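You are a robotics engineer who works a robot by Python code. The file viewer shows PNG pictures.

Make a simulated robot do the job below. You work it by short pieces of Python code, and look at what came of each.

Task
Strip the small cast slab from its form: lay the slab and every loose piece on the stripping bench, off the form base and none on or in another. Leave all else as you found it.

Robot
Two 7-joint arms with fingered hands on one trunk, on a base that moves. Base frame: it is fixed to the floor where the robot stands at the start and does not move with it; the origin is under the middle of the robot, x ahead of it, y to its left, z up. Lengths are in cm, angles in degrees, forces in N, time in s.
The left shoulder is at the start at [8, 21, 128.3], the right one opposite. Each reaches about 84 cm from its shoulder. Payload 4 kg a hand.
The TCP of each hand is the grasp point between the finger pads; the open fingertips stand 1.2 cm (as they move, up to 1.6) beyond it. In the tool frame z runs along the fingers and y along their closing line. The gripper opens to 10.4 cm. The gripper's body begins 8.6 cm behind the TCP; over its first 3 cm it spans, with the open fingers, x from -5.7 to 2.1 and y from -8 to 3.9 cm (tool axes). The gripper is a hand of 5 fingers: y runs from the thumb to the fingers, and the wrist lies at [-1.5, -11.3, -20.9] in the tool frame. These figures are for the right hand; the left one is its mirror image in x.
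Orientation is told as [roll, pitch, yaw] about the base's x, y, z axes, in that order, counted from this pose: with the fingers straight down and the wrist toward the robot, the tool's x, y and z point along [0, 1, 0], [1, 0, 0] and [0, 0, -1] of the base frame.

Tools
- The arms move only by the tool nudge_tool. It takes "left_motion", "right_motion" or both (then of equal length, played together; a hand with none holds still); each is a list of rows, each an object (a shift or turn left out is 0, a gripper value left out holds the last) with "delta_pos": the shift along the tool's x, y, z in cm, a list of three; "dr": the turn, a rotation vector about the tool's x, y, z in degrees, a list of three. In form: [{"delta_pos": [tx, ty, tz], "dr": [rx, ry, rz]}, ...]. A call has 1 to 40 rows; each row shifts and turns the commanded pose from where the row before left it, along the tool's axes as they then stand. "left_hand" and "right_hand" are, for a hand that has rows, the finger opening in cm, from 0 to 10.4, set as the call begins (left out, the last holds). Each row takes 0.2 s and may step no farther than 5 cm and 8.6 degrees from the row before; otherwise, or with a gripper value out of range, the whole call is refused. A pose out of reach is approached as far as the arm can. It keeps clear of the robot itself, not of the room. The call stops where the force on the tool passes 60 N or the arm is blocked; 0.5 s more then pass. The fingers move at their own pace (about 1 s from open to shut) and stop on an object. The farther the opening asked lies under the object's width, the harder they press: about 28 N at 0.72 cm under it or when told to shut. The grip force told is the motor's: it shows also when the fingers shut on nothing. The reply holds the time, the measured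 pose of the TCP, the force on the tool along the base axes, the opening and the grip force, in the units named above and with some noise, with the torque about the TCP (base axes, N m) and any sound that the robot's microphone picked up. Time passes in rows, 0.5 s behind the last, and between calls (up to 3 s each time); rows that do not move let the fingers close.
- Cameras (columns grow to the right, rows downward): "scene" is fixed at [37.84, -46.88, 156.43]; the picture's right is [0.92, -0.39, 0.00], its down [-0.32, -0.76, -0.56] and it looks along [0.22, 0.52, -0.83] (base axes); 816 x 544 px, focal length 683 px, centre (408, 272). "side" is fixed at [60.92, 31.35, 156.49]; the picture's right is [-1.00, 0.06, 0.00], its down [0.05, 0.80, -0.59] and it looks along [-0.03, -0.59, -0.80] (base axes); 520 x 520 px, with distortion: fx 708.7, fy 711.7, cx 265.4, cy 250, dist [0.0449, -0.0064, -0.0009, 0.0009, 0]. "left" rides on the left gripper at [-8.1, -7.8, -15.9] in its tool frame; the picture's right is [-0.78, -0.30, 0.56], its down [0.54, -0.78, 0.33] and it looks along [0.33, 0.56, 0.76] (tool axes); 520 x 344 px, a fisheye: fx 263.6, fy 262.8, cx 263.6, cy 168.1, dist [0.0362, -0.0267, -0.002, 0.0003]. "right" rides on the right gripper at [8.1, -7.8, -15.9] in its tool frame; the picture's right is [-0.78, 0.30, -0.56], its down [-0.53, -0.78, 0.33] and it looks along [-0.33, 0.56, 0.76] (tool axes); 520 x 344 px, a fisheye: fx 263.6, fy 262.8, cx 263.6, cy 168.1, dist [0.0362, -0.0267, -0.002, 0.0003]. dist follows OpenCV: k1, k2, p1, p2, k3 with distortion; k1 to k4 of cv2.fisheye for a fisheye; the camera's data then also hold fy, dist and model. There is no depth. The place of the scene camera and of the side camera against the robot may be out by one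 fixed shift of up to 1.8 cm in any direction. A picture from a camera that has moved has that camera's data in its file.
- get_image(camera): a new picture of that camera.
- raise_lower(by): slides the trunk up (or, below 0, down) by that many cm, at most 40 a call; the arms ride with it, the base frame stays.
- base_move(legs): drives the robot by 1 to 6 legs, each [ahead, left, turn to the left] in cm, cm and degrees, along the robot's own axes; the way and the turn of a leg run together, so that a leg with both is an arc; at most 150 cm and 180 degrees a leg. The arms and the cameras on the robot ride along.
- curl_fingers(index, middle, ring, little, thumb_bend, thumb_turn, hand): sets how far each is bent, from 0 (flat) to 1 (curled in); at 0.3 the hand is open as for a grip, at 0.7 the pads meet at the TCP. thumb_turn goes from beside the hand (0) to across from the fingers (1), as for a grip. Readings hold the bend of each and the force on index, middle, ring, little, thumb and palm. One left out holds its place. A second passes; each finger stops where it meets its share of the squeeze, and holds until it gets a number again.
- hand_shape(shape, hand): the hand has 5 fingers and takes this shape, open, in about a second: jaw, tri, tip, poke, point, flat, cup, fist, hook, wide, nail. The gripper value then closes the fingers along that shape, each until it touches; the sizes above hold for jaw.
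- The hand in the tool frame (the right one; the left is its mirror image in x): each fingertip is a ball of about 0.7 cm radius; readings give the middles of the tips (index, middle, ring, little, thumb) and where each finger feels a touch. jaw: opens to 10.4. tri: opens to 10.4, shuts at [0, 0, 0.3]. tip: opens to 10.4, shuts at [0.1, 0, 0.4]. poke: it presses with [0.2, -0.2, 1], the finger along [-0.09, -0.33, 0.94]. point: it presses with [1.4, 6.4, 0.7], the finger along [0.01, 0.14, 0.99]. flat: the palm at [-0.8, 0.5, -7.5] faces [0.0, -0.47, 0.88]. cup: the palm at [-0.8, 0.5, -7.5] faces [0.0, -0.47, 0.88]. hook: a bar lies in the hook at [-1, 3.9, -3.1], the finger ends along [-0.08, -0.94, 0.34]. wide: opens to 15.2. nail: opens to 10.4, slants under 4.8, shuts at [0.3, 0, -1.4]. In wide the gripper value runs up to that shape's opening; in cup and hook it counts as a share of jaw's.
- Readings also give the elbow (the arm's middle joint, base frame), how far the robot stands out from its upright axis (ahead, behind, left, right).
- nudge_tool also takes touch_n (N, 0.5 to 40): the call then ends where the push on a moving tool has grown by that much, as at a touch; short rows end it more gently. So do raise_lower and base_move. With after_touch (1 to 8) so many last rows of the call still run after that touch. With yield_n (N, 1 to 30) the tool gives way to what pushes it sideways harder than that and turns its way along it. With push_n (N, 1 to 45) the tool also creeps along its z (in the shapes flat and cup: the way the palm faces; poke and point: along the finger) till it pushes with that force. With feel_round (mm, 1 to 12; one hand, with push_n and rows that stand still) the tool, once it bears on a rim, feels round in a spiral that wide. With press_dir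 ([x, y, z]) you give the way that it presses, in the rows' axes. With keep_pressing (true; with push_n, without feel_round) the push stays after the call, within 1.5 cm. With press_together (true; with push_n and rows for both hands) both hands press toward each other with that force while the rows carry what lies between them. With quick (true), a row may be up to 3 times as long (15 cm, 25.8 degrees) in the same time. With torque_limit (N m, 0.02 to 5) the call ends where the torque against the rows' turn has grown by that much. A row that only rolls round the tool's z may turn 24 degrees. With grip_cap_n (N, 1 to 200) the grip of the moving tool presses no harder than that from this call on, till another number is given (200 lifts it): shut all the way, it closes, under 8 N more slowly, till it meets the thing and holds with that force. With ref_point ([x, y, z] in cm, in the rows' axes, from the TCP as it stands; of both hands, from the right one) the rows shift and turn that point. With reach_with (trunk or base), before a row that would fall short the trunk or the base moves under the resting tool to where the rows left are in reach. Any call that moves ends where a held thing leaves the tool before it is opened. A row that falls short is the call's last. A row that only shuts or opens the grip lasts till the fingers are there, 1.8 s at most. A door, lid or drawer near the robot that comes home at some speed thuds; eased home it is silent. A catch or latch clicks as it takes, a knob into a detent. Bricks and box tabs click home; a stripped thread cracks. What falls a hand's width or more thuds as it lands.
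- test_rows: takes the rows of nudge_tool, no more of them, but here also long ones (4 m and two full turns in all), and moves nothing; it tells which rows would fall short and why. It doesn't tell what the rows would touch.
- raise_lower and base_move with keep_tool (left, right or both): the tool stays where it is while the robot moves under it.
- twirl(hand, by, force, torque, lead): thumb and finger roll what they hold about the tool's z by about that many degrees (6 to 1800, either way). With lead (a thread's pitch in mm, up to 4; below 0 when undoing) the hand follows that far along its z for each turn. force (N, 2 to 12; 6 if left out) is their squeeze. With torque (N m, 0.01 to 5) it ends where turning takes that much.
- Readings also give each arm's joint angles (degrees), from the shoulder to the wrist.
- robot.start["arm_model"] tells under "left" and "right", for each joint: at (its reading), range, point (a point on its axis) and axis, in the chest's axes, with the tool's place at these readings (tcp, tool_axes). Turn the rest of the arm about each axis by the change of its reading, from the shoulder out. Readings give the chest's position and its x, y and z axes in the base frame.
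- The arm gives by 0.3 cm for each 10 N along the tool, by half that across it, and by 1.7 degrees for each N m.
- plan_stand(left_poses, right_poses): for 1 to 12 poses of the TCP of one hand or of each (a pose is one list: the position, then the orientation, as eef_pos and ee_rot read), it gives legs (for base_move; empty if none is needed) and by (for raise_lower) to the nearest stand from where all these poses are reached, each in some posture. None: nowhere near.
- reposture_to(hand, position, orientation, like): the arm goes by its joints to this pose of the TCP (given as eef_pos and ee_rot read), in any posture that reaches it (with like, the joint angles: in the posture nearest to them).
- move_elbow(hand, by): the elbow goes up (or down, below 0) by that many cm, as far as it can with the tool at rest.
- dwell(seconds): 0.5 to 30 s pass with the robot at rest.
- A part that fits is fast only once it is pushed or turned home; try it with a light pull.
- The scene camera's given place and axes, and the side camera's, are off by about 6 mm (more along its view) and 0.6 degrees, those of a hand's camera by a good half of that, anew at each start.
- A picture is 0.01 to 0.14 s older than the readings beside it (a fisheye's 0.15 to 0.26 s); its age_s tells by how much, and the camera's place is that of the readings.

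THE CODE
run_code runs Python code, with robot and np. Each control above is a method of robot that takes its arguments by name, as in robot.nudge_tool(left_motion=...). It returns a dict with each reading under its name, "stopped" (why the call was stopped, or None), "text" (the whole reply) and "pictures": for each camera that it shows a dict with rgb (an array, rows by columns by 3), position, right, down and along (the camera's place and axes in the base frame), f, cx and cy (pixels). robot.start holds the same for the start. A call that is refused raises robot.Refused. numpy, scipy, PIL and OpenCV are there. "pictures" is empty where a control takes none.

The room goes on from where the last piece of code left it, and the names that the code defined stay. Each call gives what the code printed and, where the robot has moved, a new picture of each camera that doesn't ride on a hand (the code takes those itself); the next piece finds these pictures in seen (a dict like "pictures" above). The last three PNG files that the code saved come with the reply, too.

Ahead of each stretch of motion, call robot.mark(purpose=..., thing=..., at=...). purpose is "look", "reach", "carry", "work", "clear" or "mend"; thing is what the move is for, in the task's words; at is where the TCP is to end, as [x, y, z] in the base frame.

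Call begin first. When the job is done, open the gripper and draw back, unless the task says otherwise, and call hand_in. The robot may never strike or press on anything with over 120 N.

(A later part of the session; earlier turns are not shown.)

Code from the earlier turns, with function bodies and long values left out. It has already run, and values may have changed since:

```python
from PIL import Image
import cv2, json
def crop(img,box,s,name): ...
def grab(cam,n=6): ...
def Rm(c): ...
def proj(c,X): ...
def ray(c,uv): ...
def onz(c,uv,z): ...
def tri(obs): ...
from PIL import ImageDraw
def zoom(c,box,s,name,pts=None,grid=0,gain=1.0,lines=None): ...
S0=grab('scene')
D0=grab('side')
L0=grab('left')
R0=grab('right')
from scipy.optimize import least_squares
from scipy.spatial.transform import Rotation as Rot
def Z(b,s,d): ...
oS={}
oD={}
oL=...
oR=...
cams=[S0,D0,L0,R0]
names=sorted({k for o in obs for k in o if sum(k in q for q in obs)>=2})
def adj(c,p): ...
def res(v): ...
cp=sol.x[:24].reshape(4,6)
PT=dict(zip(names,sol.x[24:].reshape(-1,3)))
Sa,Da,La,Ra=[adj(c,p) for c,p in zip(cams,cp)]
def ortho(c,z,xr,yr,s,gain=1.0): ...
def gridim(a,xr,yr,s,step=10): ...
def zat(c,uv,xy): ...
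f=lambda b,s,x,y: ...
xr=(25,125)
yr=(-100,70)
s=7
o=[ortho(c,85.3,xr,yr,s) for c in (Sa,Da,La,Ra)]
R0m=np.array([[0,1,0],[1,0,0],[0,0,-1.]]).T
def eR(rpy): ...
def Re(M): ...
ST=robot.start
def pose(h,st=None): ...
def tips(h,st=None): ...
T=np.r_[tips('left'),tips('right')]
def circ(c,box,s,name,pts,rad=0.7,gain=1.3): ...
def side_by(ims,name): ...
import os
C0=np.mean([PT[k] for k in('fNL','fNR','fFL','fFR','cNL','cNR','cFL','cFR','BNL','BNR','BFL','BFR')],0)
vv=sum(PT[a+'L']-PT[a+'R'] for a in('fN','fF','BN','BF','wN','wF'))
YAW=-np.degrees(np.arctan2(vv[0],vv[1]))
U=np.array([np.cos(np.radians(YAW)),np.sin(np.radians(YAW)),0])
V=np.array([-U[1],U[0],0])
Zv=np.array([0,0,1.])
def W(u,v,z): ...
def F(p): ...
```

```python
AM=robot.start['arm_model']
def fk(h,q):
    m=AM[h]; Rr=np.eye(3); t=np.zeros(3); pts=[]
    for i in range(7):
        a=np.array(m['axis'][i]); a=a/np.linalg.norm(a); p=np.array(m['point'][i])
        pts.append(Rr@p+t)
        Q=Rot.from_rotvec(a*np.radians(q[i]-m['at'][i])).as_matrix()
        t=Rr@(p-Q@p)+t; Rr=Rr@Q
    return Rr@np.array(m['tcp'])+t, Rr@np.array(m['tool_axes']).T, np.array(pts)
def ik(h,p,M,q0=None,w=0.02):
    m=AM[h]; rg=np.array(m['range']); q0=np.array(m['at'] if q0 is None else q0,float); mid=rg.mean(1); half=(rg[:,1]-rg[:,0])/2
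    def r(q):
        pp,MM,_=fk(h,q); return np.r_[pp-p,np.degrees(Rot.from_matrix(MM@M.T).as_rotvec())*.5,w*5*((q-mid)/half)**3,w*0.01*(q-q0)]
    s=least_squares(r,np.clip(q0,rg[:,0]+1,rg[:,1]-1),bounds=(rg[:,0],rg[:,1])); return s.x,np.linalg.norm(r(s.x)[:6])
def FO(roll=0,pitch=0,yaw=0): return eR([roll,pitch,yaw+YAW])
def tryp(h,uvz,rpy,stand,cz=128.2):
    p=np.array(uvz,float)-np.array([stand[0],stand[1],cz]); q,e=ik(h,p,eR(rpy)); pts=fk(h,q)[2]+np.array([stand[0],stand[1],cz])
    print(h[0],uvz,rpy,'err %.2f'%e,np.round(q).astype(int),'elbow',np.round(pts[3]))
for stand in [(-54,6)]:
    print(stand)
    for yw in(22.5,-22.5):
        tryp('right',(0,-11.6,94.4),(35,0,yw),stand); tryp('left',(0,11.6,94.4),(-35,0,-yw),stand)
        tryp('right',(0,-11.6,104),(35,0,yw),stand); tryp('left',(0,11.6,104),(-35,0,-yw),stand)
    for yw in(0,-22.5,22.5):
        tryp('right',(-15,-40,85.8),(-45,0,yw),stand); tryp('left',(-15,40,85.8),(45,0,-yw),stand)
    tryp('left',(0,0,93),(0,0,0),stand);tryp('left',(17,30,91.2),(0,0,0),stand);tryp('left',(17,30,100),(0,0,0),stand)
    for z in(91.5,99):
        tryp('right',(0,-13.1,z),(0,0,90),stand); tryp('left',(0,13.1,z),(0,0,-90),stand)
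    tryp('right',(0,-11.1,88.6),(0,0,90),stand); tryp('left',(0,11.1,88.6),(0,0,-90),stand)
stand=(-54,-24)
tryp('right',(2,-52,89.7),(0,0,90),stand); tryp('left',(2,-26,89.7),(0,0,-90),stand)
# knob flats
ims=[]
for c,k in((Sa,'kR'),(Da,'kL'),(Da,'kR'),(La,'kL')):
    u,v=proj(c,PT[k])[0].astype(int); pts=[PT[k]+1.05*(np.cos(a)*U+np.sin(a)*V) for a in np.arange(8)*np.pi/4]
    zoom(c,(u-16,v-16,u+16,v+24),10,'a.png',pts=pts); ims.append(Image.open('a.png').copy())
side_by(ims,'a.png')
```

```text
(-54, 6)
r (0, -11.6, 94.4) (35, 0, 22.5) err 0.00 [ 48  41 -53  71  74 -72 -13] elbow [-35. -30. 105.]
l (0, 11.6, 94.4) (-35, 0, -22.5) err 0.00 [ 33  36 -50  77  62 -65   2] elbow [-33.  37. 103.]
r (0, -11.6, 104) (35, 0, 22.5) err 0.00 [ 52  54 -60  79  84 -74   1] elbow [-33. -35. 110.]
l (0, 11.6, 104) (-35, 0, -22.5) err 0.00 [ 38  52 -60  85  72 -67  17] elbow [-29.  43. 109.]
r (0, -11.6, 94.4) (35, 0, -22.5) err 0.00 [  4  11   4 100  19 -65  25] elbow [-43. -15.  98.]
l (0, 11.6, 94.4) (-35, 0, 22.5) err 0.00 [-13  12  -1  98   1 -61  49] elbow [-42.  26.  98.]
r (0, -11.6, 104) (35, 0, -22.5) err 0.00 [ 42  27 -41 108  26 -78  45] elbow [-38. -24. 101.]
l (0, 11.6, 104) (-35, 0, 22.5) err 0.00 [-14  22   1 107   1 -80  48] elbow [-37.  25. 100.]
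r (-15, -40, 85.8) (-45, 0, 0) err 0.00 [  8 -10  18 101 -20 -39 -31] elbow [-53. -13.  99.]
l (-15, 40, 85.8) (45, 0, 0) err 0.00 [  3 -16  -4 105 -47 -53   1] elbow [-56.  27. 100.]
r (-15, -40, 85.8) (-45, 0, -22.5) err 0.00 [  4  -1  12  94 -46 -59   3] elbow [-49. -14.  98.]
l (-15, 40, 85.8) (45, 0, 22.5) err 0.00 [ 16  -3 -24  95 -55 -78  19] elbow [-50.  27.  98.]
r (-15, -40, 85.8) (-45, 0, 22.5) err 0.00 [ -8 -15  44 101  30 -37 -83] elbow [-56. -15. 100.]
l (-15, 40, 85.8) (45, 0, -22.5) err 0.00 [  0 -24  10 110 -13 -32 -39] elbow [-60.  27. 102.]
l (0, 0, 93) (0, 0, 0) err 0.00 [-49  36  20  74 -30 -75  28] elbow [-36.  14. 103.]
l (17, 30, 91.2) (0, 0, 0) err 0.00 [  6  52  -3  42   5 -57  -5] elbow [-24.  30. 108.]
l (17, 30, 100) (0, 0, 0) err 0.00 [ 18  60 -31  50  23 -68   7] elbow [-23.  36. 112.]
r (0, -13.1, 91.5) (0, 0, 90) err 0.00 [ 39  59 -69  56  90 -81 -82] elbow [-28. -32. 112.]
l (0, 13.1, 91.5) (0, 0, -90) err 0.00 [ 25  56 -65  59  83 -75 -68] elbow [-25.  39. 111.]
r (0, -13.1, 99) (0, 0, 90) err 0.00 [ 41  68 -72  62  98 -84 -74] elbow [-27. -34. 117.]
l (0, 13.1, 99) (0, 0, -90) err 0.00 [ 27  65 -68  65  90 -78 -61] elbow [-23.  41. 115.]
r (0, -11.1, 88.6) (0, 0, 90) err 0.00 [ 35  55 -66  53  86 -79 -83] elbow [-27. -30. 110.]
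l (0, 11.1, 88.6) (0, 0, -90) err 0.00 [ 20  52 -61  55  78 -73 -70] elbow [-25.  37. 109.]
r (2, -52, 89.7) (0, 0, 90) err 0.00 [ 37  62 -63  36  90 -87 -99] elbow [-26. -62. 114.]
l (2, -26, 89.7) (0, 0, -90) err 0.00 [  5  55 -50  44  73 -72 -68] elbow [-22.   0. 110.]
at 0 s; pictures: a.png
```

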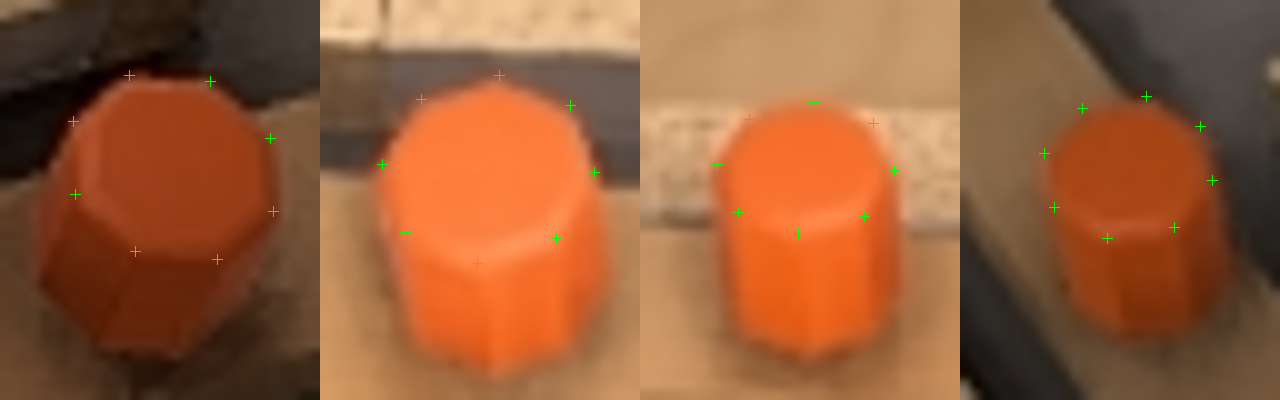

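```python
from scipy.spatial.transform import Slerp
from scipy.interpolate import CubicSpline, PchipInterpolator
CMD={}
def upd(r,show=True,full=False):
    global ST
    ST=r
    if full: print(r['text']); return r
    if show:
        print('t',r['t'],'stopped:',r['stopped'])
        for h in('left','right'):
            if h+'_eef_pos' not in r: continue
            p,M=pose(h,r); e=Re(Rot.from_euler('z',-YAW,degrees=True).as_matrix()@M)
            print(' ',h,'uvz',F(p),'rpy',np.round(e,1),'F',r[h+'_wrist_force'],'M',r[h+'_moment'],'w',r[h+'_width'],'grip',r[h+'_finger_force'],'ff',r[h+'_finger forces'],'q',np.round(r[h+'_joint angles']).astype(int),'elb',np.round(F(r[h+'_elbow'])))
        known=('t:','left_','right_','trunk travel','robot x','stands out','chest ')
        ex=[l for l in r['text'].split('\n') if not l.startswith(known)]
        if ex: print('  >>',' | '.join(ex))
    return r
def sync():
    for h in('left','right'): CMD[h]=pose(h)
def path(start,wps,n,ease=True):
    # smooth path through waypoints [(p,M),...]; n poses
    P=np.array([start[0]]+[w[0] for w in wps]); Ms=[start[1]]+[w[1] for w in wps]
    d=[max(np.linalg.norm(P[i+1]-P[i]),np.degrees(Rot.from_matrix(Ms[i].T@Ms[i+1]).magnitude())*.45,1e-3) for i in range(len(wps))]
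    s=np.r_[0,np.cumsum(d)]; s/=s[-1]
    t=np.arange(1,n+1)/n
    if ease: t=.45*t+.55*(3*t**2-2*t**3)
    t=np.clip(t,0,1)
    pp=PchipInterpolator(s,P)(t); MM=Slerp(s,Rot.from_matrix(Ms))(t).as_matrix()
    return list(zip(pp,MM))
def torows(start,poses):
    p,M=start; rows=[]
    for q,N in poses:
        rows.append({'delta_pos':[float(x) for x in M.T@(q-p)],'dr':[float(x) for x in np.degrees(Rot.from_matrix(M.T@N).as_rotvec())]}); p,M=q,N
    return rows
def chk(rows): return max(np.linalg.norm(r['delta_pos']) for r in rows).round(2),max(np.linalg.norm(r['dr']) for r in rows).round(2)
def run(left=None,right=None,test=False,show=True,**kw):
    a={}
    for h,ps in(('left',left),('right',right)):
        if ps is not None: a[h+'_motion']=torows(CMD[h],ps)
    if test:
        print({k:chk(v) for k,v in a.items()}); print(robot.test_rows(**a)['text']); return
    r=robot.nudge_tool(**a,**kw); upd(r,show)
    for h,ps in(('left',left),('right',right)):
        if ps is not None: CMD[h]=pose(h) if r['stopped'] else ps[-1]
    return r
def hold(h,n): return [CMD[h]]*n
def L3(p): return [round(float(x),1) for x in p]
robot.mark(purpose='reach',thing='pins in the form',at=L3(W(0,-11.6,94.4)))
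r=upd(robot.base_move(legs=[[12.2,-2.8,-6.0]]),full=True)
for h in('right','left'): r=robot.hand_shape(shape='tip',hand=h)
upd(r,full=True); sync()
```

```text
t: 2.0
left_eef_pos: [69.12, 4.39, 106.05]
left_ee_rot: [0.0, 0.1, -5.9]
left_wrist_force: [1.3, -0.1, -0.4]
left_moment: [-0.01, -0.02, 0.01]
left_width: 10.39
left_finger_force: 0.1
left_shape: jaw
left_bend: [0.3, 0.3, 0.3, 0.3, 0.3, 0.97]
left_finger forces: [0.1, 0.0, 0.0, 0.0, 0.0, 0.0]
left_fingertips: [[-0.56, 5.8, 0.36], [1.08, 5.85, 0.42], [2.84, 5.98, -0.06], [4.28, 5.69, -1.86], [0.02, -5.94, 0.19]]
left_joint angles: [-5.8, 39.5, -4.5, 97.5, -3.3, -100.4, 8.5]
left_elbow: [39.53, 13.39, 103.62]
right_eef_pos: [44.9, -31.36, 103.5]
right_ee_rot: [0.0, 0.1, -6.1]
right_wrist_force: [0.0, -0.7, 0.2]
right_moment: [-0.03, 0.0, 0.0]
right_width: 10.36
right_finger_force: 0.1
right_shape: jaw
right_bend: [0.3, 0.3, 0.3, 0.3, 0.3, 0.97]
right_finger forces: [0.0, 0.1, 0.0, 0.1, 0.0, 0.1]
right_fingertips: [[0.59, 5.83, 0.31], [-1.01, 5.9, 0.39], [-2.83, 5.84, 0.04], [-4.3, 5.67, -1.89], [0.0, -5.9, 0.14]]
right_joint angles: [3.5, 7.6, 14.3, 140.2, 9.7, -111.7, -11.7]
right_elbow: [20.39, -25.03, 98.38]
trunk travel left (down, up): [-65.7, 18.3]
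robot x, y, heading: [12.64, -3.63, -5.8]
stands out: [63.3, 27.0, 28.0, 30.6]
chest position: [12.69, -3.58, 128.23]
chest axes: [[0.9947, -0.1028, -0.0024], [0.1028, 0.9947, 0.0002], [0.0024, -0.0005, 1.0]]
t: 4.1
left_eef_pos: [69.09, 4.4, 106.05]
left_ee_rot: [0.0, 0.1, -5.9]
left_wrist_force: [0.8, -0.5, 0.7]
left_moment: [-0.05, 0.01, -0.02]
left_width: 10.33
left_finger_force: 0.0
left_shape: tip
left_bend: [0.31, 0.92, 0.93, 0.93, 0.3, 0.97]
left_finger forces: [0.0, 0.0, 0.0, 0.0, 0.1, 0.0]
left_fingertips: [[-0.12, 5.77, 0.2], [0.94, -0.42, -4.57], [2.5, -0.69, -5.22], [3.74, -0.87, -5.77], [0.02, -5.94, 0.19]]
left_joint angles: [-5.8, 39.5, -4.5, 97.5, -3.4, -100.4, 8.5]
left_elbow: [39.53, 13.39, 103.62]
right_eef_pos: [44.87, -31.36, 103.5]
right_ee_rot: [0.0, 0.1, -6.1]
right_wrist_force: [0.0, -0.6, -0.6]
right_moment: [0.0, 0.01, 0.0]
right_width: 9.78
right_finger_force: 0.1
right_shape: tip
right_bend: [0.31, 0.93, 0.95, 0.96, 0.3, 0.97]
right_finger forces: [0.0, 0.1, 0.0, 0.0, 0.0, 0.1]
right_fingertips: [[0.07, 5.78, 0.17], [-0.91, -0.34, -4.65], [-2.44, -0.83, -5.5], [-3.58, -0.89, -6.24], [-0.03, -5.97, 0.16]]
right_joint angles: [3.5, 7.6, 14.3, 140.1, 9.6, -111.7, -11.7]
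right_elbow: [20.39, -25.03, 98.38]
trunk travel left (down, up): [-65.7, 18.3]
robot x, y, heading: [12.64, -3.63, -5.8]
stands out: [62.3, 27.0, 28.1, 30.6]
chest position: [12.68, -3.45, 128.27]
chest axes: [[0.9947, -0.1028, -0.0021], [0.1028, 0.9947, 0.0002], [0.0021, -0.0004, 1.0]]
at 4 s; pictures: scene, side
```

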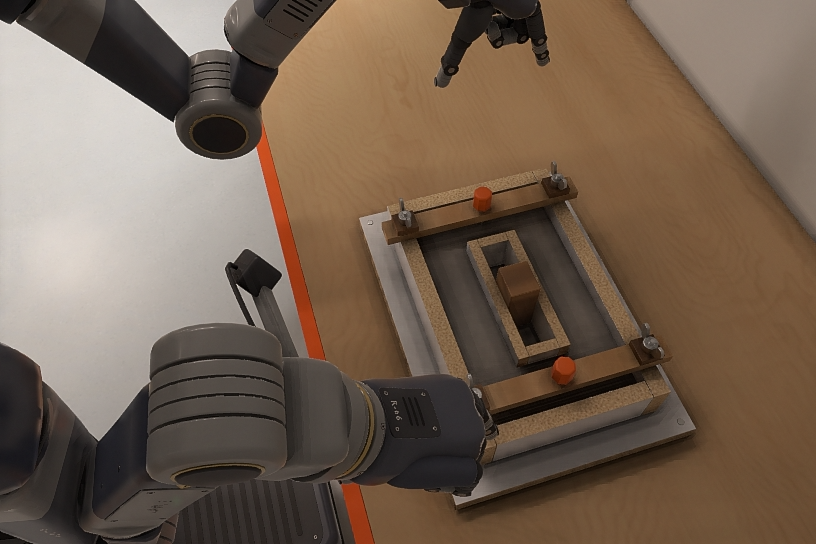

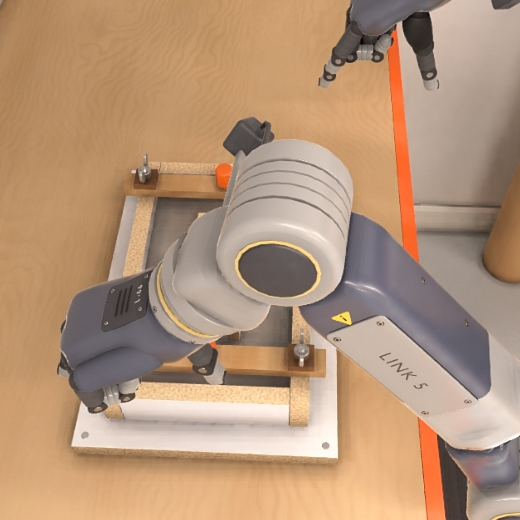

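```python
MR=FO(35,0,22.5); ML=FO(-35,0,-22.5)
gR=W(0,-11.62,94.3); gL=W(0,11.62,94.3)
preR=gR-MR[:,2]*3.6; preL=gL-ML[:,2]*3.6
def mid(a,b,t): return Slerp([0,1],Rot.from_matrix([a,b]))(t).as_matrix()
pr=path(CMD['right'],[(gR-MR[:,2]*9+Zv*0.5-U*3,mid(CMD['right'][1],MR,.75)),(preR,MR)],12)
pl=path(CMD['left'],[(gL-ML[:,2]*8,mid(CMD['left'][1],ML,.7)),(preL,ML)],12)
run(pl,pr,test=True)
robot.mark(purpose='reach',thing='pins in the form',at=L3(gR))
r=run(pl,pr,left_hand=4.4,right_hand=4.4)
print(r['left_fingertips'],r['right_fingertips'])
L1=grab('left',4);R1=grab('right',4)
zoom(L1,(130,0,520,344),3.4,'a.png',grid=20,pts=[PT[k] for k in names]+list(tips('left')[[0,4]]),gain=1.2)
zoom(R1,(0,0,390,344),3.4,'b.png',grid=20,pts=[PT[k] for k in names]+list(tips('right')[[0,4]]),gain=1.2)
```

```text
{'left_motion': (np.float64(1.24), np.float64(4.38)), 'right_motion': (np.float64(2.45), np.float64(4.48))}
every row is in reach
left fingertips at the last pose, as now bent (base frame): [[71.1, -4.7, 97.2], [67.3, 1.5, 100.6], [67.9, 3.2, 100.3], [68.4, 4.4, 100.3], [60.7, 1.0, 97.1]]
right fingertips at the last pose, as now bent (base frame): [[68.7, -26.8, 97.2], [63.7, -32.0, 100.7], [63.8, -33.8, 100.5], [64.1, -35.0, 100.4], [57.3, -30.2, 97.2]]
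t 10.4 stopped: None
  left uvz [ 0.74 13.69 97.25] rpy [-35.   -0.  -22.4] F [-0.4, 0.8, 0.4] M [-0.04, 0.01, 0.0] w 4.32 grip 0.0 ff [0.1, 0.1, 0.0, 0.1, 0.0, 0.0] q [ -3  29  10  83  39 -88 -10] elb [-32.  26. 101.]
  right uvz [  0.75 -13.46  97.39] rpy [34.9  0.1 22.6] F [-0.4, 0.1, -0.3] M [0.01, -0.02, -0.01] w 4.3 grip 0.0 ff [0.2, 0.1, 0.1, 0.0, 0.0, 0.0] q [   7   34   22   76   38 -101  -26] elb [-29. -16. 102.]
  >> left joints allow a turn about the tool's z of: [100.0, -90.0] | right joints allow a turn about the tool's z of: [150.0, -80.0]
[[-0.03, 2.88, 0.43], [0.89, -0.42, -4.7], [2.57, -0.74, -5.48], [3.67, -0.9, -6.19], [0.03, -2.99, 0.27]] [[-0.01, 2.95, 0.38], [-0.91, -0.34, -4.65], [-2.43, -0.73, -5.49], [-3.75, -0.86, -6.14], [0.03, -3.01, 0.25]]
at 10 s; pictures: scene, side, a.png, b.png
```

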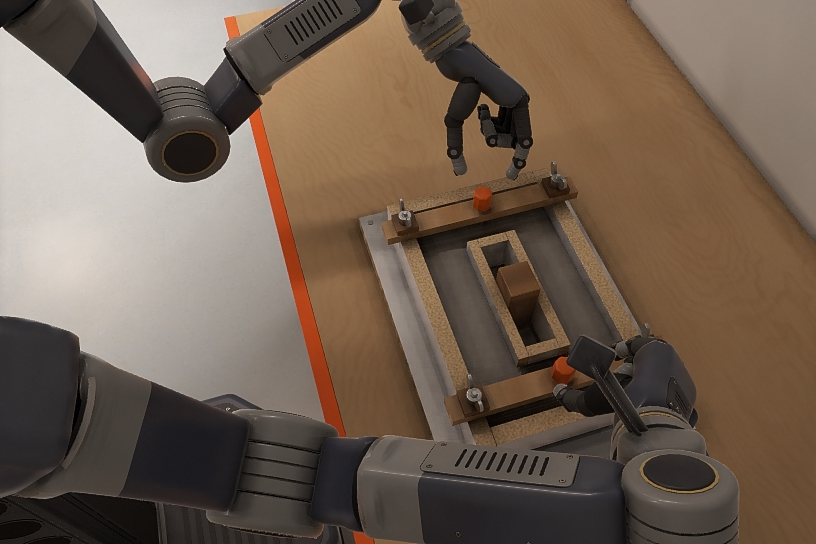

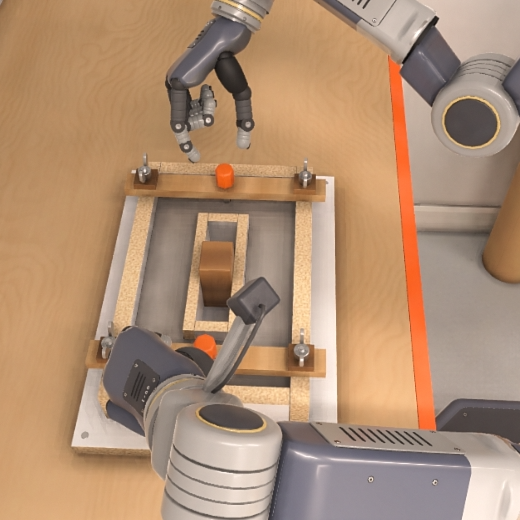

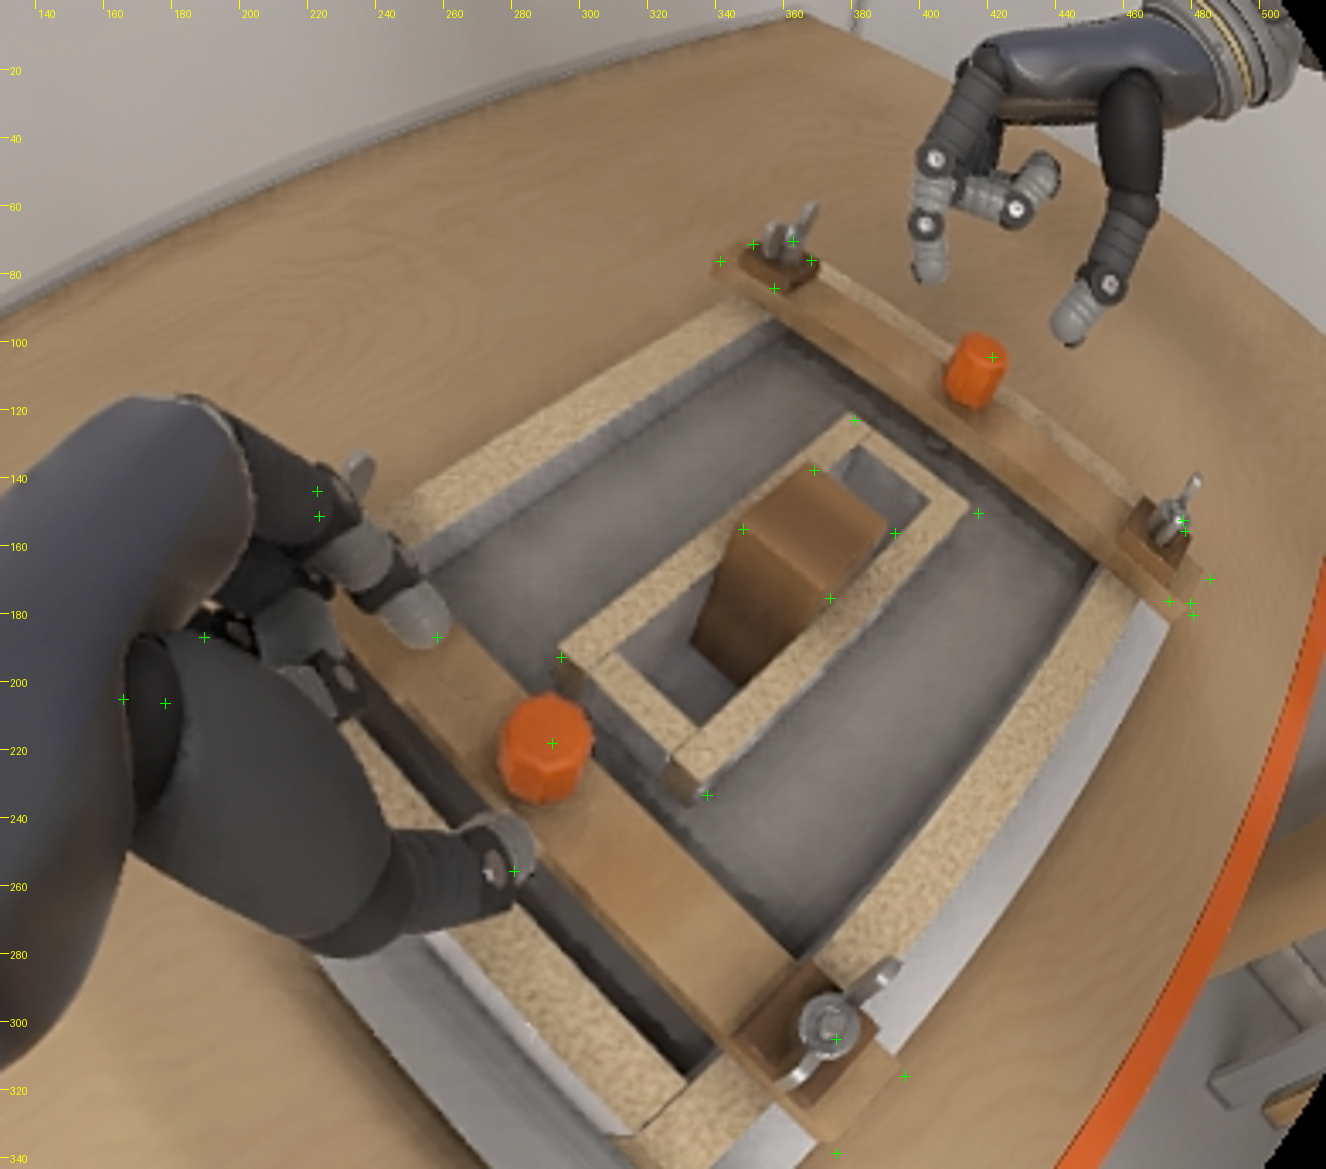

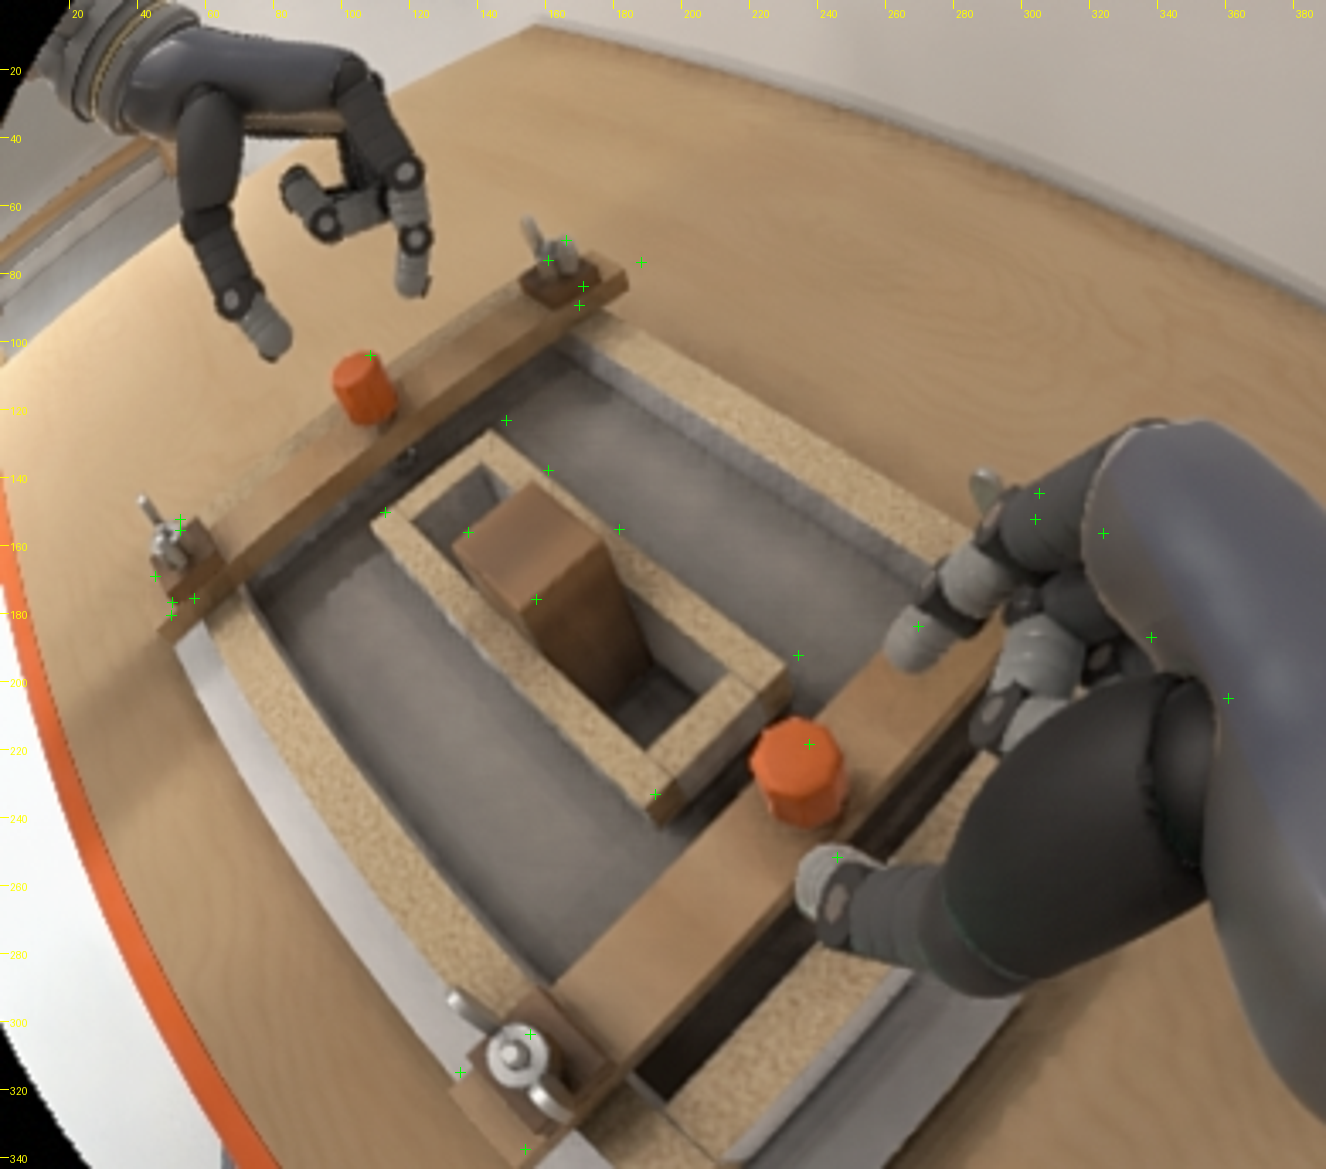

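```python
oL1=Z((130,0),3.4,dict(kL=(550,727),kR=(983,348),wNL=(830,1024),cFL=(558,646),cNL=(698,783),cFR=(850,411),cNR=(969,503),hFL=(738,522),hFR=(806,463),hNR=(888,522),hNL=(822,590),li=(421,617),lt=(500,848),ri=(930,264),rt=(1069,327)))
oR1=Z((0,0),3.4,dict(kR=(796,755),kL=(357,368),wNR=(513,1056),cFR=(787,664),cNR=(645,808),cFL=(491,429),cNL=(370,522),hFL=(535,482),hNL=(453,545),hNR=(522,610),hFR=(606,540),ri=(913,642),rt=(830,880),li=(411,279),lt=(273,339)))
KN=dict(li=tips('left')[0],lt=tips('left')[4],ri=tips('right')[0],rt=tips('right')[4])
oS1=dict(li=(513,173.5),lt=(459,168.5)); oD1=dict(ri=(193.5,157),rt=(243.5,143.5))
def adjc(c,p):  # error in the camera's own axes
    A=Rm(c).T; return adj(c,np.r_[A@p[:3],A@p[3:6]])
views=[(S0,{**oS,**oS1},0),(D0,{**oD,**oD1},1),(L0,oL,2),(R0,oR,3),(L1,oL1,2),(R1,oR1,3)]
sig=np.array([[1.1]*3+[.4]*3,[1.1]*3+[.4]*3,[.25]*3+[.35]*3,[.25]*3+[.35]*3])
def res2(v):
    cp=v[:24].reshape(4,6); ep=v[24:48].reshape(4,6); X=dict(zip(names,v[48:].reshape(-1,3))); X.update(KN); r=[(cp/sig).ravel(),(ep/np.array([.05]*3+[.08]*3)).ravel()]
    for j,(c,o,i) in enumerate(views):
        q=adjc(c,cp[i]+(ep[j-2] if j>=2 else 0)); ks=[k for k in o if k in X]
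        w=np.array([1.0 if k in KN else .5 for k in ks])[:,None]
        r.append(((proj(q,[X[k] for k in ks])-np.array([o[k] for k in ks]))/w).ravel())
    return np.concatenate(r)
sol=least_squares(res2,np.r_[np.zeros(48),np.array([PT[k] for k in names]).ravel()],loss='soft_l1')
CP=sol.x[:24].reshape(4,6); PT2=dict(zip(names,sol.x[48:].reshape(-1,3)))
print(CP,np.sqrt(np.mean(res2(sol.x)[48:]**2)))
for k in names: print(k,F(PT2[k]))
CI={'scene':0,'side':1,'left':2,'right':3}
def G(cam,n=4): return adjc(grab(cam,n),CP[CI[cam]])
S1=G('scene');D1=G('side')
side_by([circ(S1,(430,120,550,230),5,'a.png',KN.values()),circ(D1,(160,100,280,200),5,'a.png',KN.values())],'a.png')
zoom(R1,(110,270,210,344),10,'b.png',gain=1.3); zoom(R1,(20,90,150,200),9,'c.png',gain=1.5)
```

```text
[[-0.48  0.61 -0.79 -0.76 -0.09 -0.17]
 [ 0.66 -0.44  0.25  0.32 -0.55 -0.14]
 [ 0.19  0.1  -0.23 -0.58  0.23 -0.44]
 [ 0.17 -0.26  0.31  0.15 -0.04  0.34]] 0.6677020659157504
BFL [13.21 19.11 86.92]
BFR [ 13.47 -18.94  86.96]
BNL [-13.75  18.82  86.75]
BNR [-13.5  -19.13  86.95]
bLFr [11.82 10.3  93.04]
bLNl [-12.2   12.69  92.99]
bLNr [-12.23  10.08  93.  ]
bRFl [ 11.88 -10.21  93.15]
bRFr [ 11.93 -12.72  93.07]
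bRNl [-12.12 -10.36  93.12]
bRNr [-12.15 -12.91  93.12]
cFL [ 2.7   7.98 91.91]
cFR [ 2.83 -7.94 91.96]
cNL [-3.18  7.93 91.91]
cNR [-3.09 -8.04 91.92]
fFL [10.18 15.9  91.83]
fFR [ 10.39 -15.82  91.92]
fNL [-10.62  15.74  91.75]
fNR [-10.53 -15.95  91.97]
hFL [ 1.47  1.89 94.33]
hFR [ 1.52 -1.9  94.32]
hNL [-1.88  1.87 94.39]
hNR [-1.82 -1.96 94.36]
kL [-0.23 11.44 95.68]
kR [ -0.1  -11.51  95.64]
sFL [12.07 17.9  86.94]
sNL [-12.58  17.68  86.89]
sNR [-12.43 -17.93  87.07]
wFL [ 9.26 11.62 95.18]
wFR [  9.39 -11.46  95.14]
wNL [-9.74 11.42 95.12]
wNR [ -9.65 -11.61  95.21]
at 10 s; pictures: a.png, b.png, c.png
```

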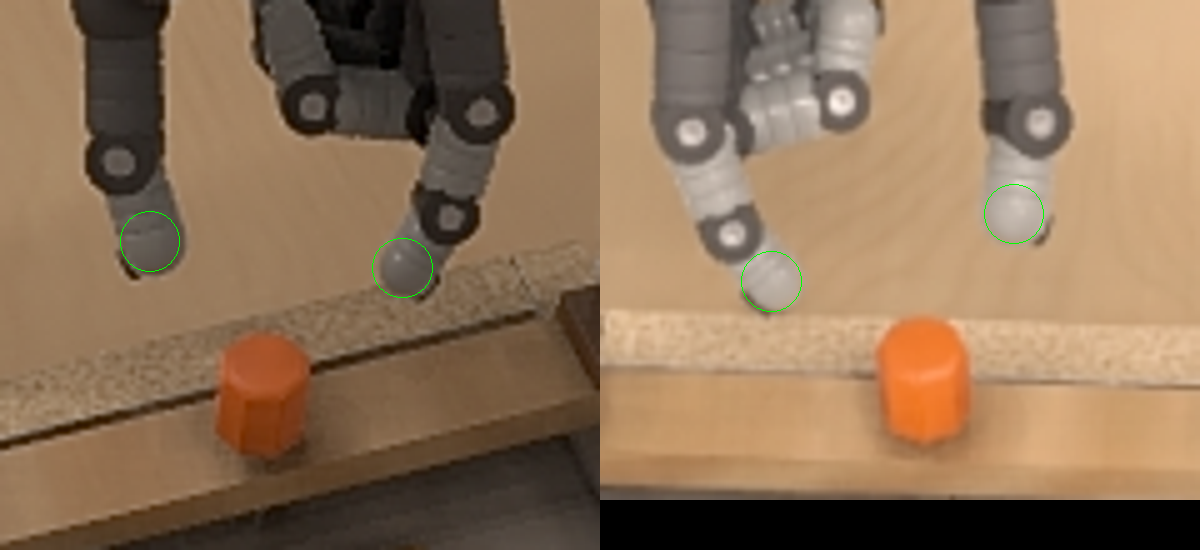

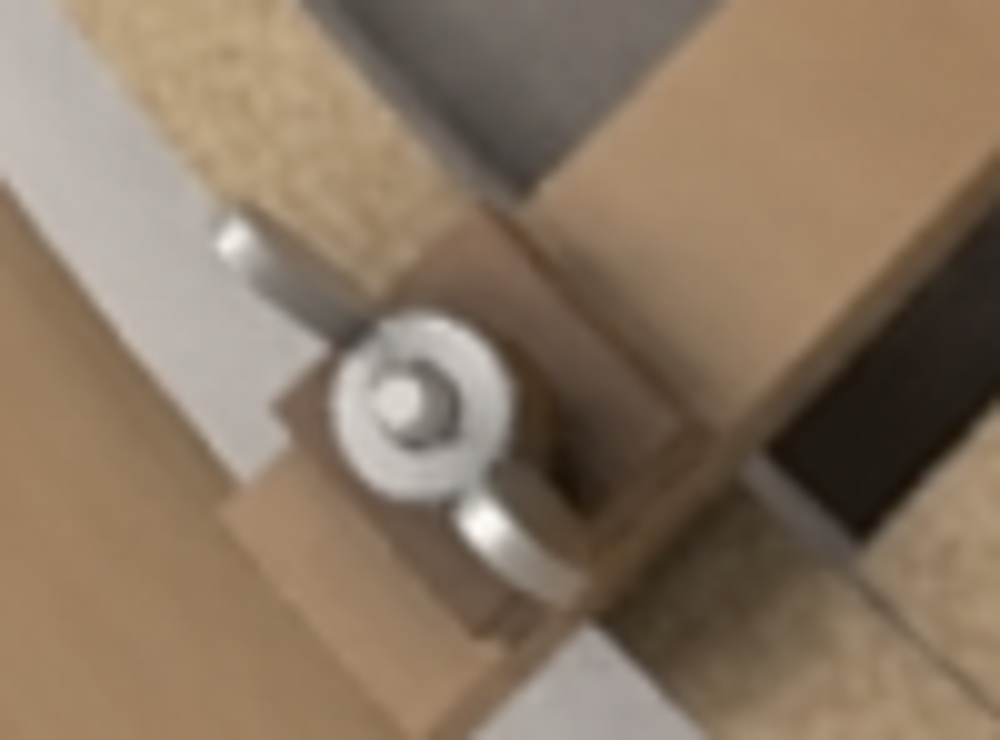

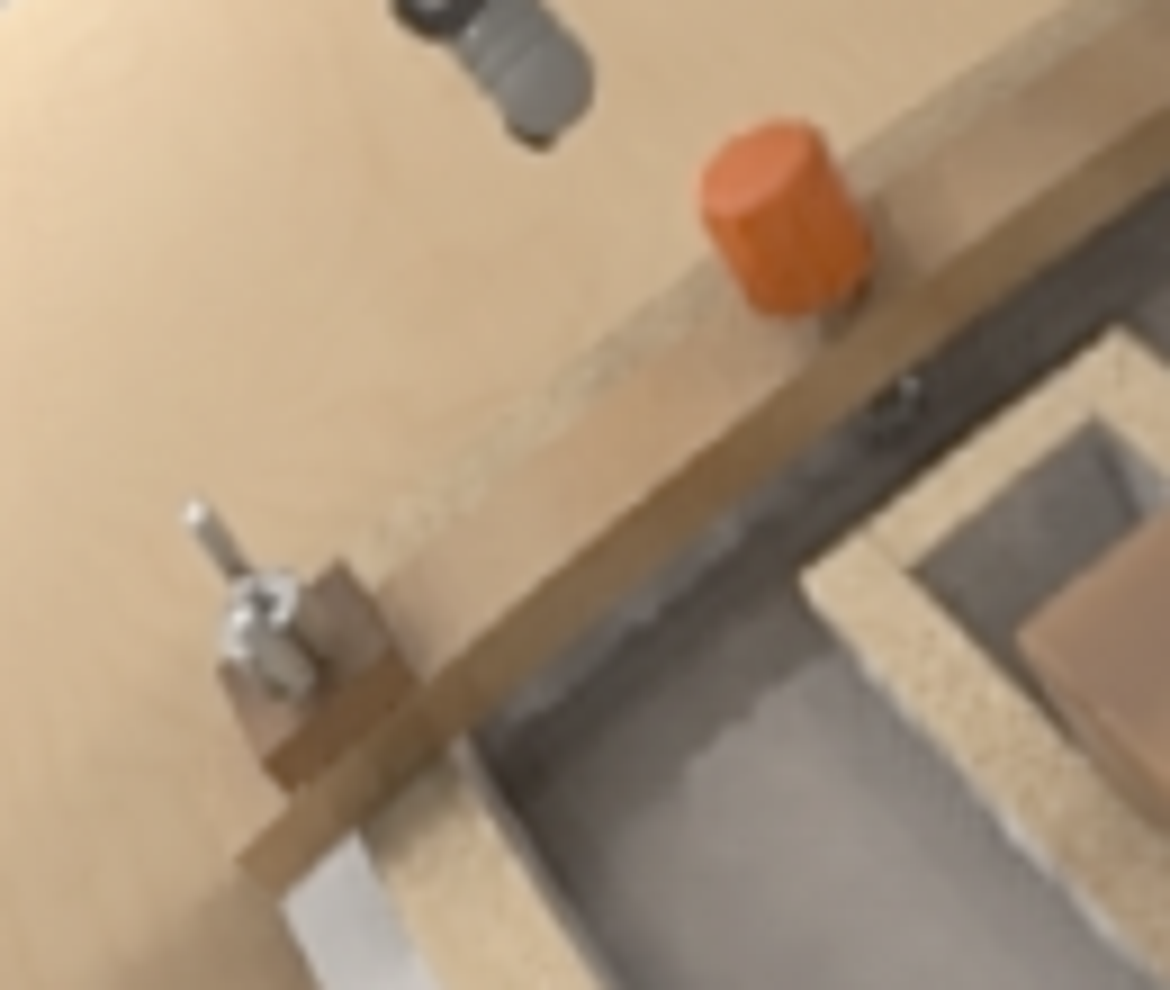

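```python
PT=PT2
C0=np.mean([PT[k] for k in('fNL','fNR','fFL','fFR','cNL','cNR','cFL','cFR','BNL','BNR','BFL','BFR')],0); C0[2]=0
vv=sum(PT[a+'L']-PT[a+'R'] for a in('fN','fF','BN','BF','wN','wF')); YAW=-np.degrees(np.arctan2(vv[0],vv[1]))
U=np.array([np.cos(np.radians(YAW)),np.sin(np.radians(YAW)),0]);V=np.array([-U[1],U[0],0]); print(C0,YAW)
# correct the commanded pose by the small standing error of each arm
err={h:pose(h)[0]-CMD[h][0] for h in CMD}; print(err)
kR=W(0.03,-11.55,94.6); kL=W(-0.03,11.55,94.6)
gR=kR-MR[:,2]*.35-err['right']*.7; gL=kL-ML[:,2]*.35-err['left']*.7
r=run(path(CMD['left'],[(gL,ML)],5),path(CMD['right'],[(gR,MR)],5))
r=run(hold('left',1),hold('right',1),left_hand=0,right_hand=0,grip_cap_n=18)
print(r['left_fingertips'],r['right_fingertips'])
def closeups(name='a.png'):
    l=G('left',2);r_=G('right',2)
    zoom(l,(200,110,380,300),3.6,name,gain=1.3); a=Image.open(name).copy()
    zoom(r_,(140,110,320,300),3.6,name,gain=1.3); b=Image.open(name).copy()
    side_by([a,b],name)
closeups()
```

```text
[ 63.73 -15.14   0.  ] -5.6807534844283385
{'left': array([-0.03,  0.17,  0.  ]), 'right': array([-0.03,  0.07,  0.14])}
t 11.8 stopped: None
  left uvz [ 0.13 11.67 94.85] rpy [-35.    0.  -22.6] F [0.2, -0.1, 0.4] M [0.03, 0.02, -0.01] w 4.32 grip 0.0 ff [0.0, 0.0, 0.0, 0.1, 0.0, 0.1] q [ -6  25  10  83  39 -84 -10] elb [-33.  26. 100.]
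  right uvz [ -0.   -11.84  94.91] rpy [34.9  0.1 22.3] F [-0.4, -0.8, 0.2] M [0.02, 0.01, 0.0] w 4.3 grip 0.0 ff [0.0, 0.1, 0.1, 0.0, 0.1, 0.0] q [  5  30  22  77  38 -98 -27] elb [-31. -15. 101.]
  >> left joints allow a turn about the tool's z of: [100.0, -160.0] | right joints allow a turn about the tool's z of: [160.0, -80.0]
t 13.9 stopped: None
  left uvz [ 0.11 11.68 94.67] rpy [-35.    0.  -22.6] F [-1.0, -0.1, 0.4] M [-0.01, 0.01, 0.0] w 1.25 grip 17.7 ff [18.4, 0.0, 0.1, 0.0, 18.0, 0.0] q [ -6  25  10  83  39 -84 -10] elb [-33.  26. 100.]
  right uvz [  0.05 -11.82  94.91] rpy [34.9  0.  22.3] F [1.8, 0.4, 0.0] M [-0.01, -0.04, -0.01] w 1.41 grip 18.4 ff [17.8, 0.0, 0.0, 0.0, 16.8, 0.0] q [  5  30  22  78  38 -98 -27] elb [-31. -15. 101.]
  >> left joints allow a turn about the tool's z of: [100.0, -160.0] | right joints allow a turn about the tool's z of: [160.0, -80.0] | heard: pop, pop
[[-0.1, 1.41, 0.38], [0.92, -0.34, -5.34], [2.5, -0.72, -6.23], [3.63, -0.68, -6.81], [-0.01, -1.64, 0.28]] [[-0.04, 1.42, 0.41], [-0.86, -0.44, -5.34], [-2.6, -0.7, -6.21], [-3.66, -0.66, -6.64], [-0.03, -1.6, 0.27]]
at 14 s; pictures: scene, side, a.png
```

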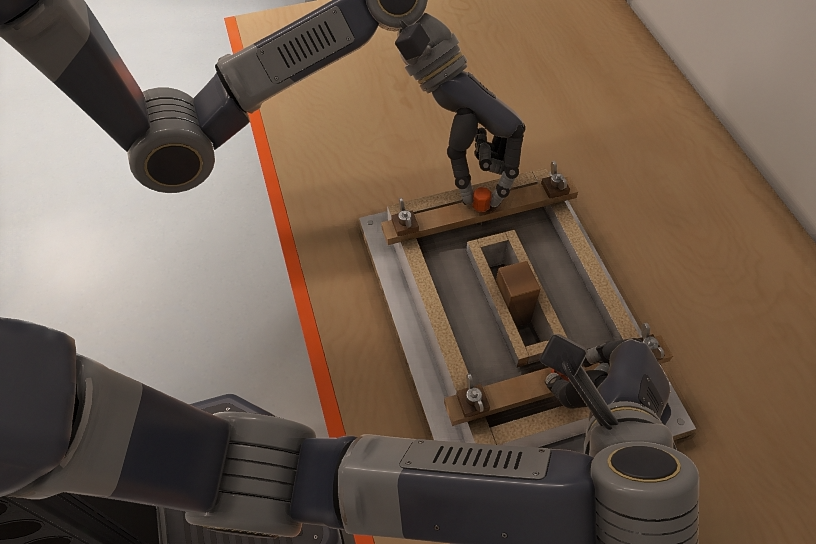

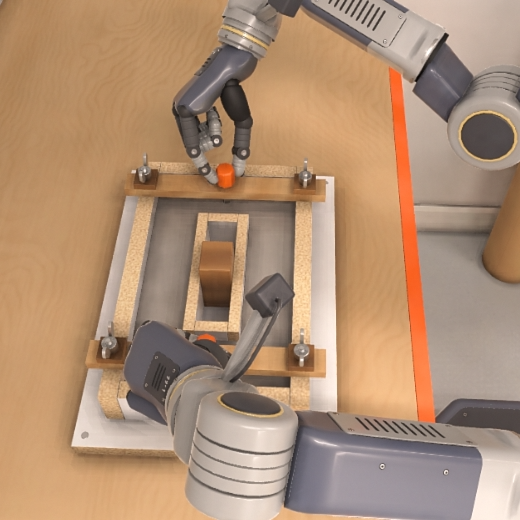

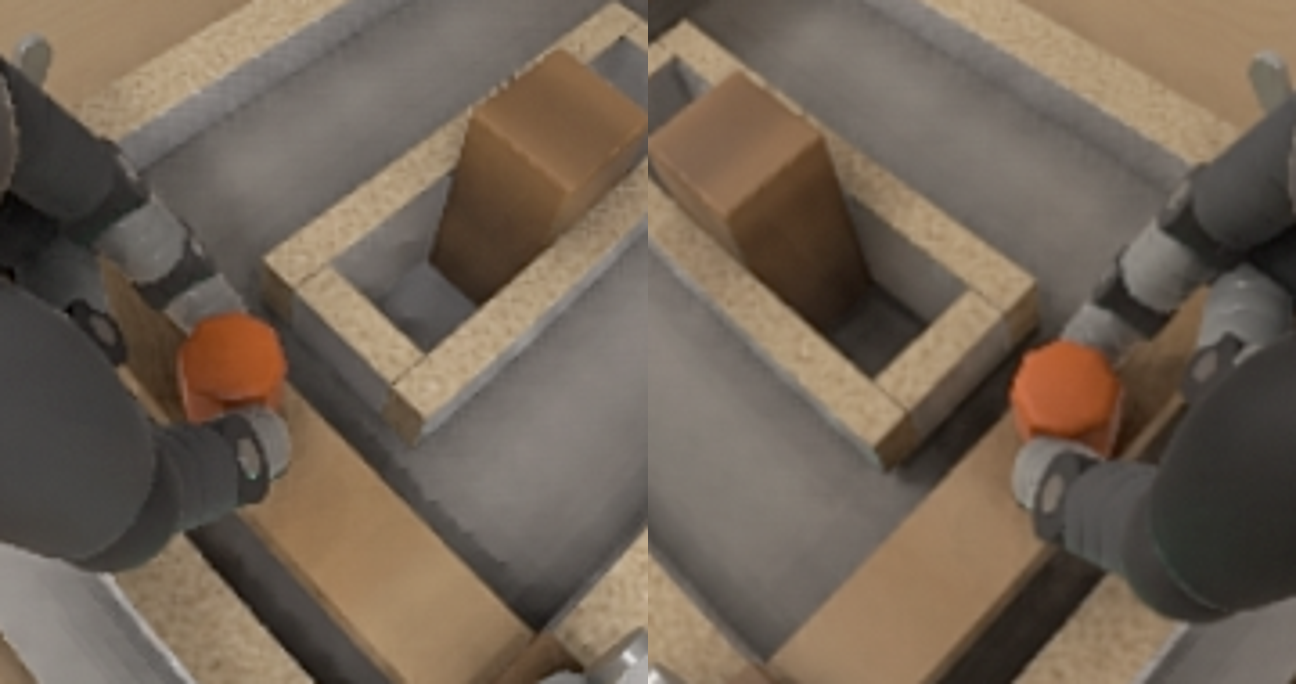

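```python
def lin(h,d,n,ease=False):
    p,M=CMD[h]; return path(CMD[h],[(p+np.array(d,float),M)],n,ease=ease)
robot.mark(purpose='work',thing='pins: draw them out of the slab',at=L3(gR+Zv*8.5))
r=run(lin('left',[0,0,4],8),lin('right',[0,0,4],8),touch_n=12)
closeups()
l=G('left',3);r_=G('right',3)
zoom(l,(340,30,520,200),4,'b.png',gain=1.4); a=Image.open('b.png').copy()
zoom(r_,(0,30,180,200),4,'b.png',gain=1.4); side_by([a,Image.open('b.png').copy()],'b.png')
```

```text
t 15.8 stopped: None
  left uvz [ 0.09 11.55 99.07] rpy [-34.9   0.1 -22.7] F [0.7, -0.2, 0.0] M [-0.01, 0.01, 0.02] w 1.25 grip 18.3 ff [18.0, 0.1, 0.1, 0.0, 17.6, 0.1] q [ -6  28   9  88  38 -89  -6] elb [-32.  26. 101.]
  right uvz [  0.06 -11.88  98.94] rpy [34.9  0.1 22.3] F [0.2, 0.3, -1.0] M [0.01, 0.0, 0.01] w 1.39 grip 17.6 ff [17.6, 0.1, 0.1, 0.0, 17.3, 0.0] q [   5   33   21   82   38 -103  -22] elb [-29. -15. 102.]
  >> left joints allow a turn about the tool's z of: [100.0, -80.0] | right joints allow a turn about the tool's z of: [160.0, -80.0]
at 16 s; pictures: scene, side, a.png, b.png
```

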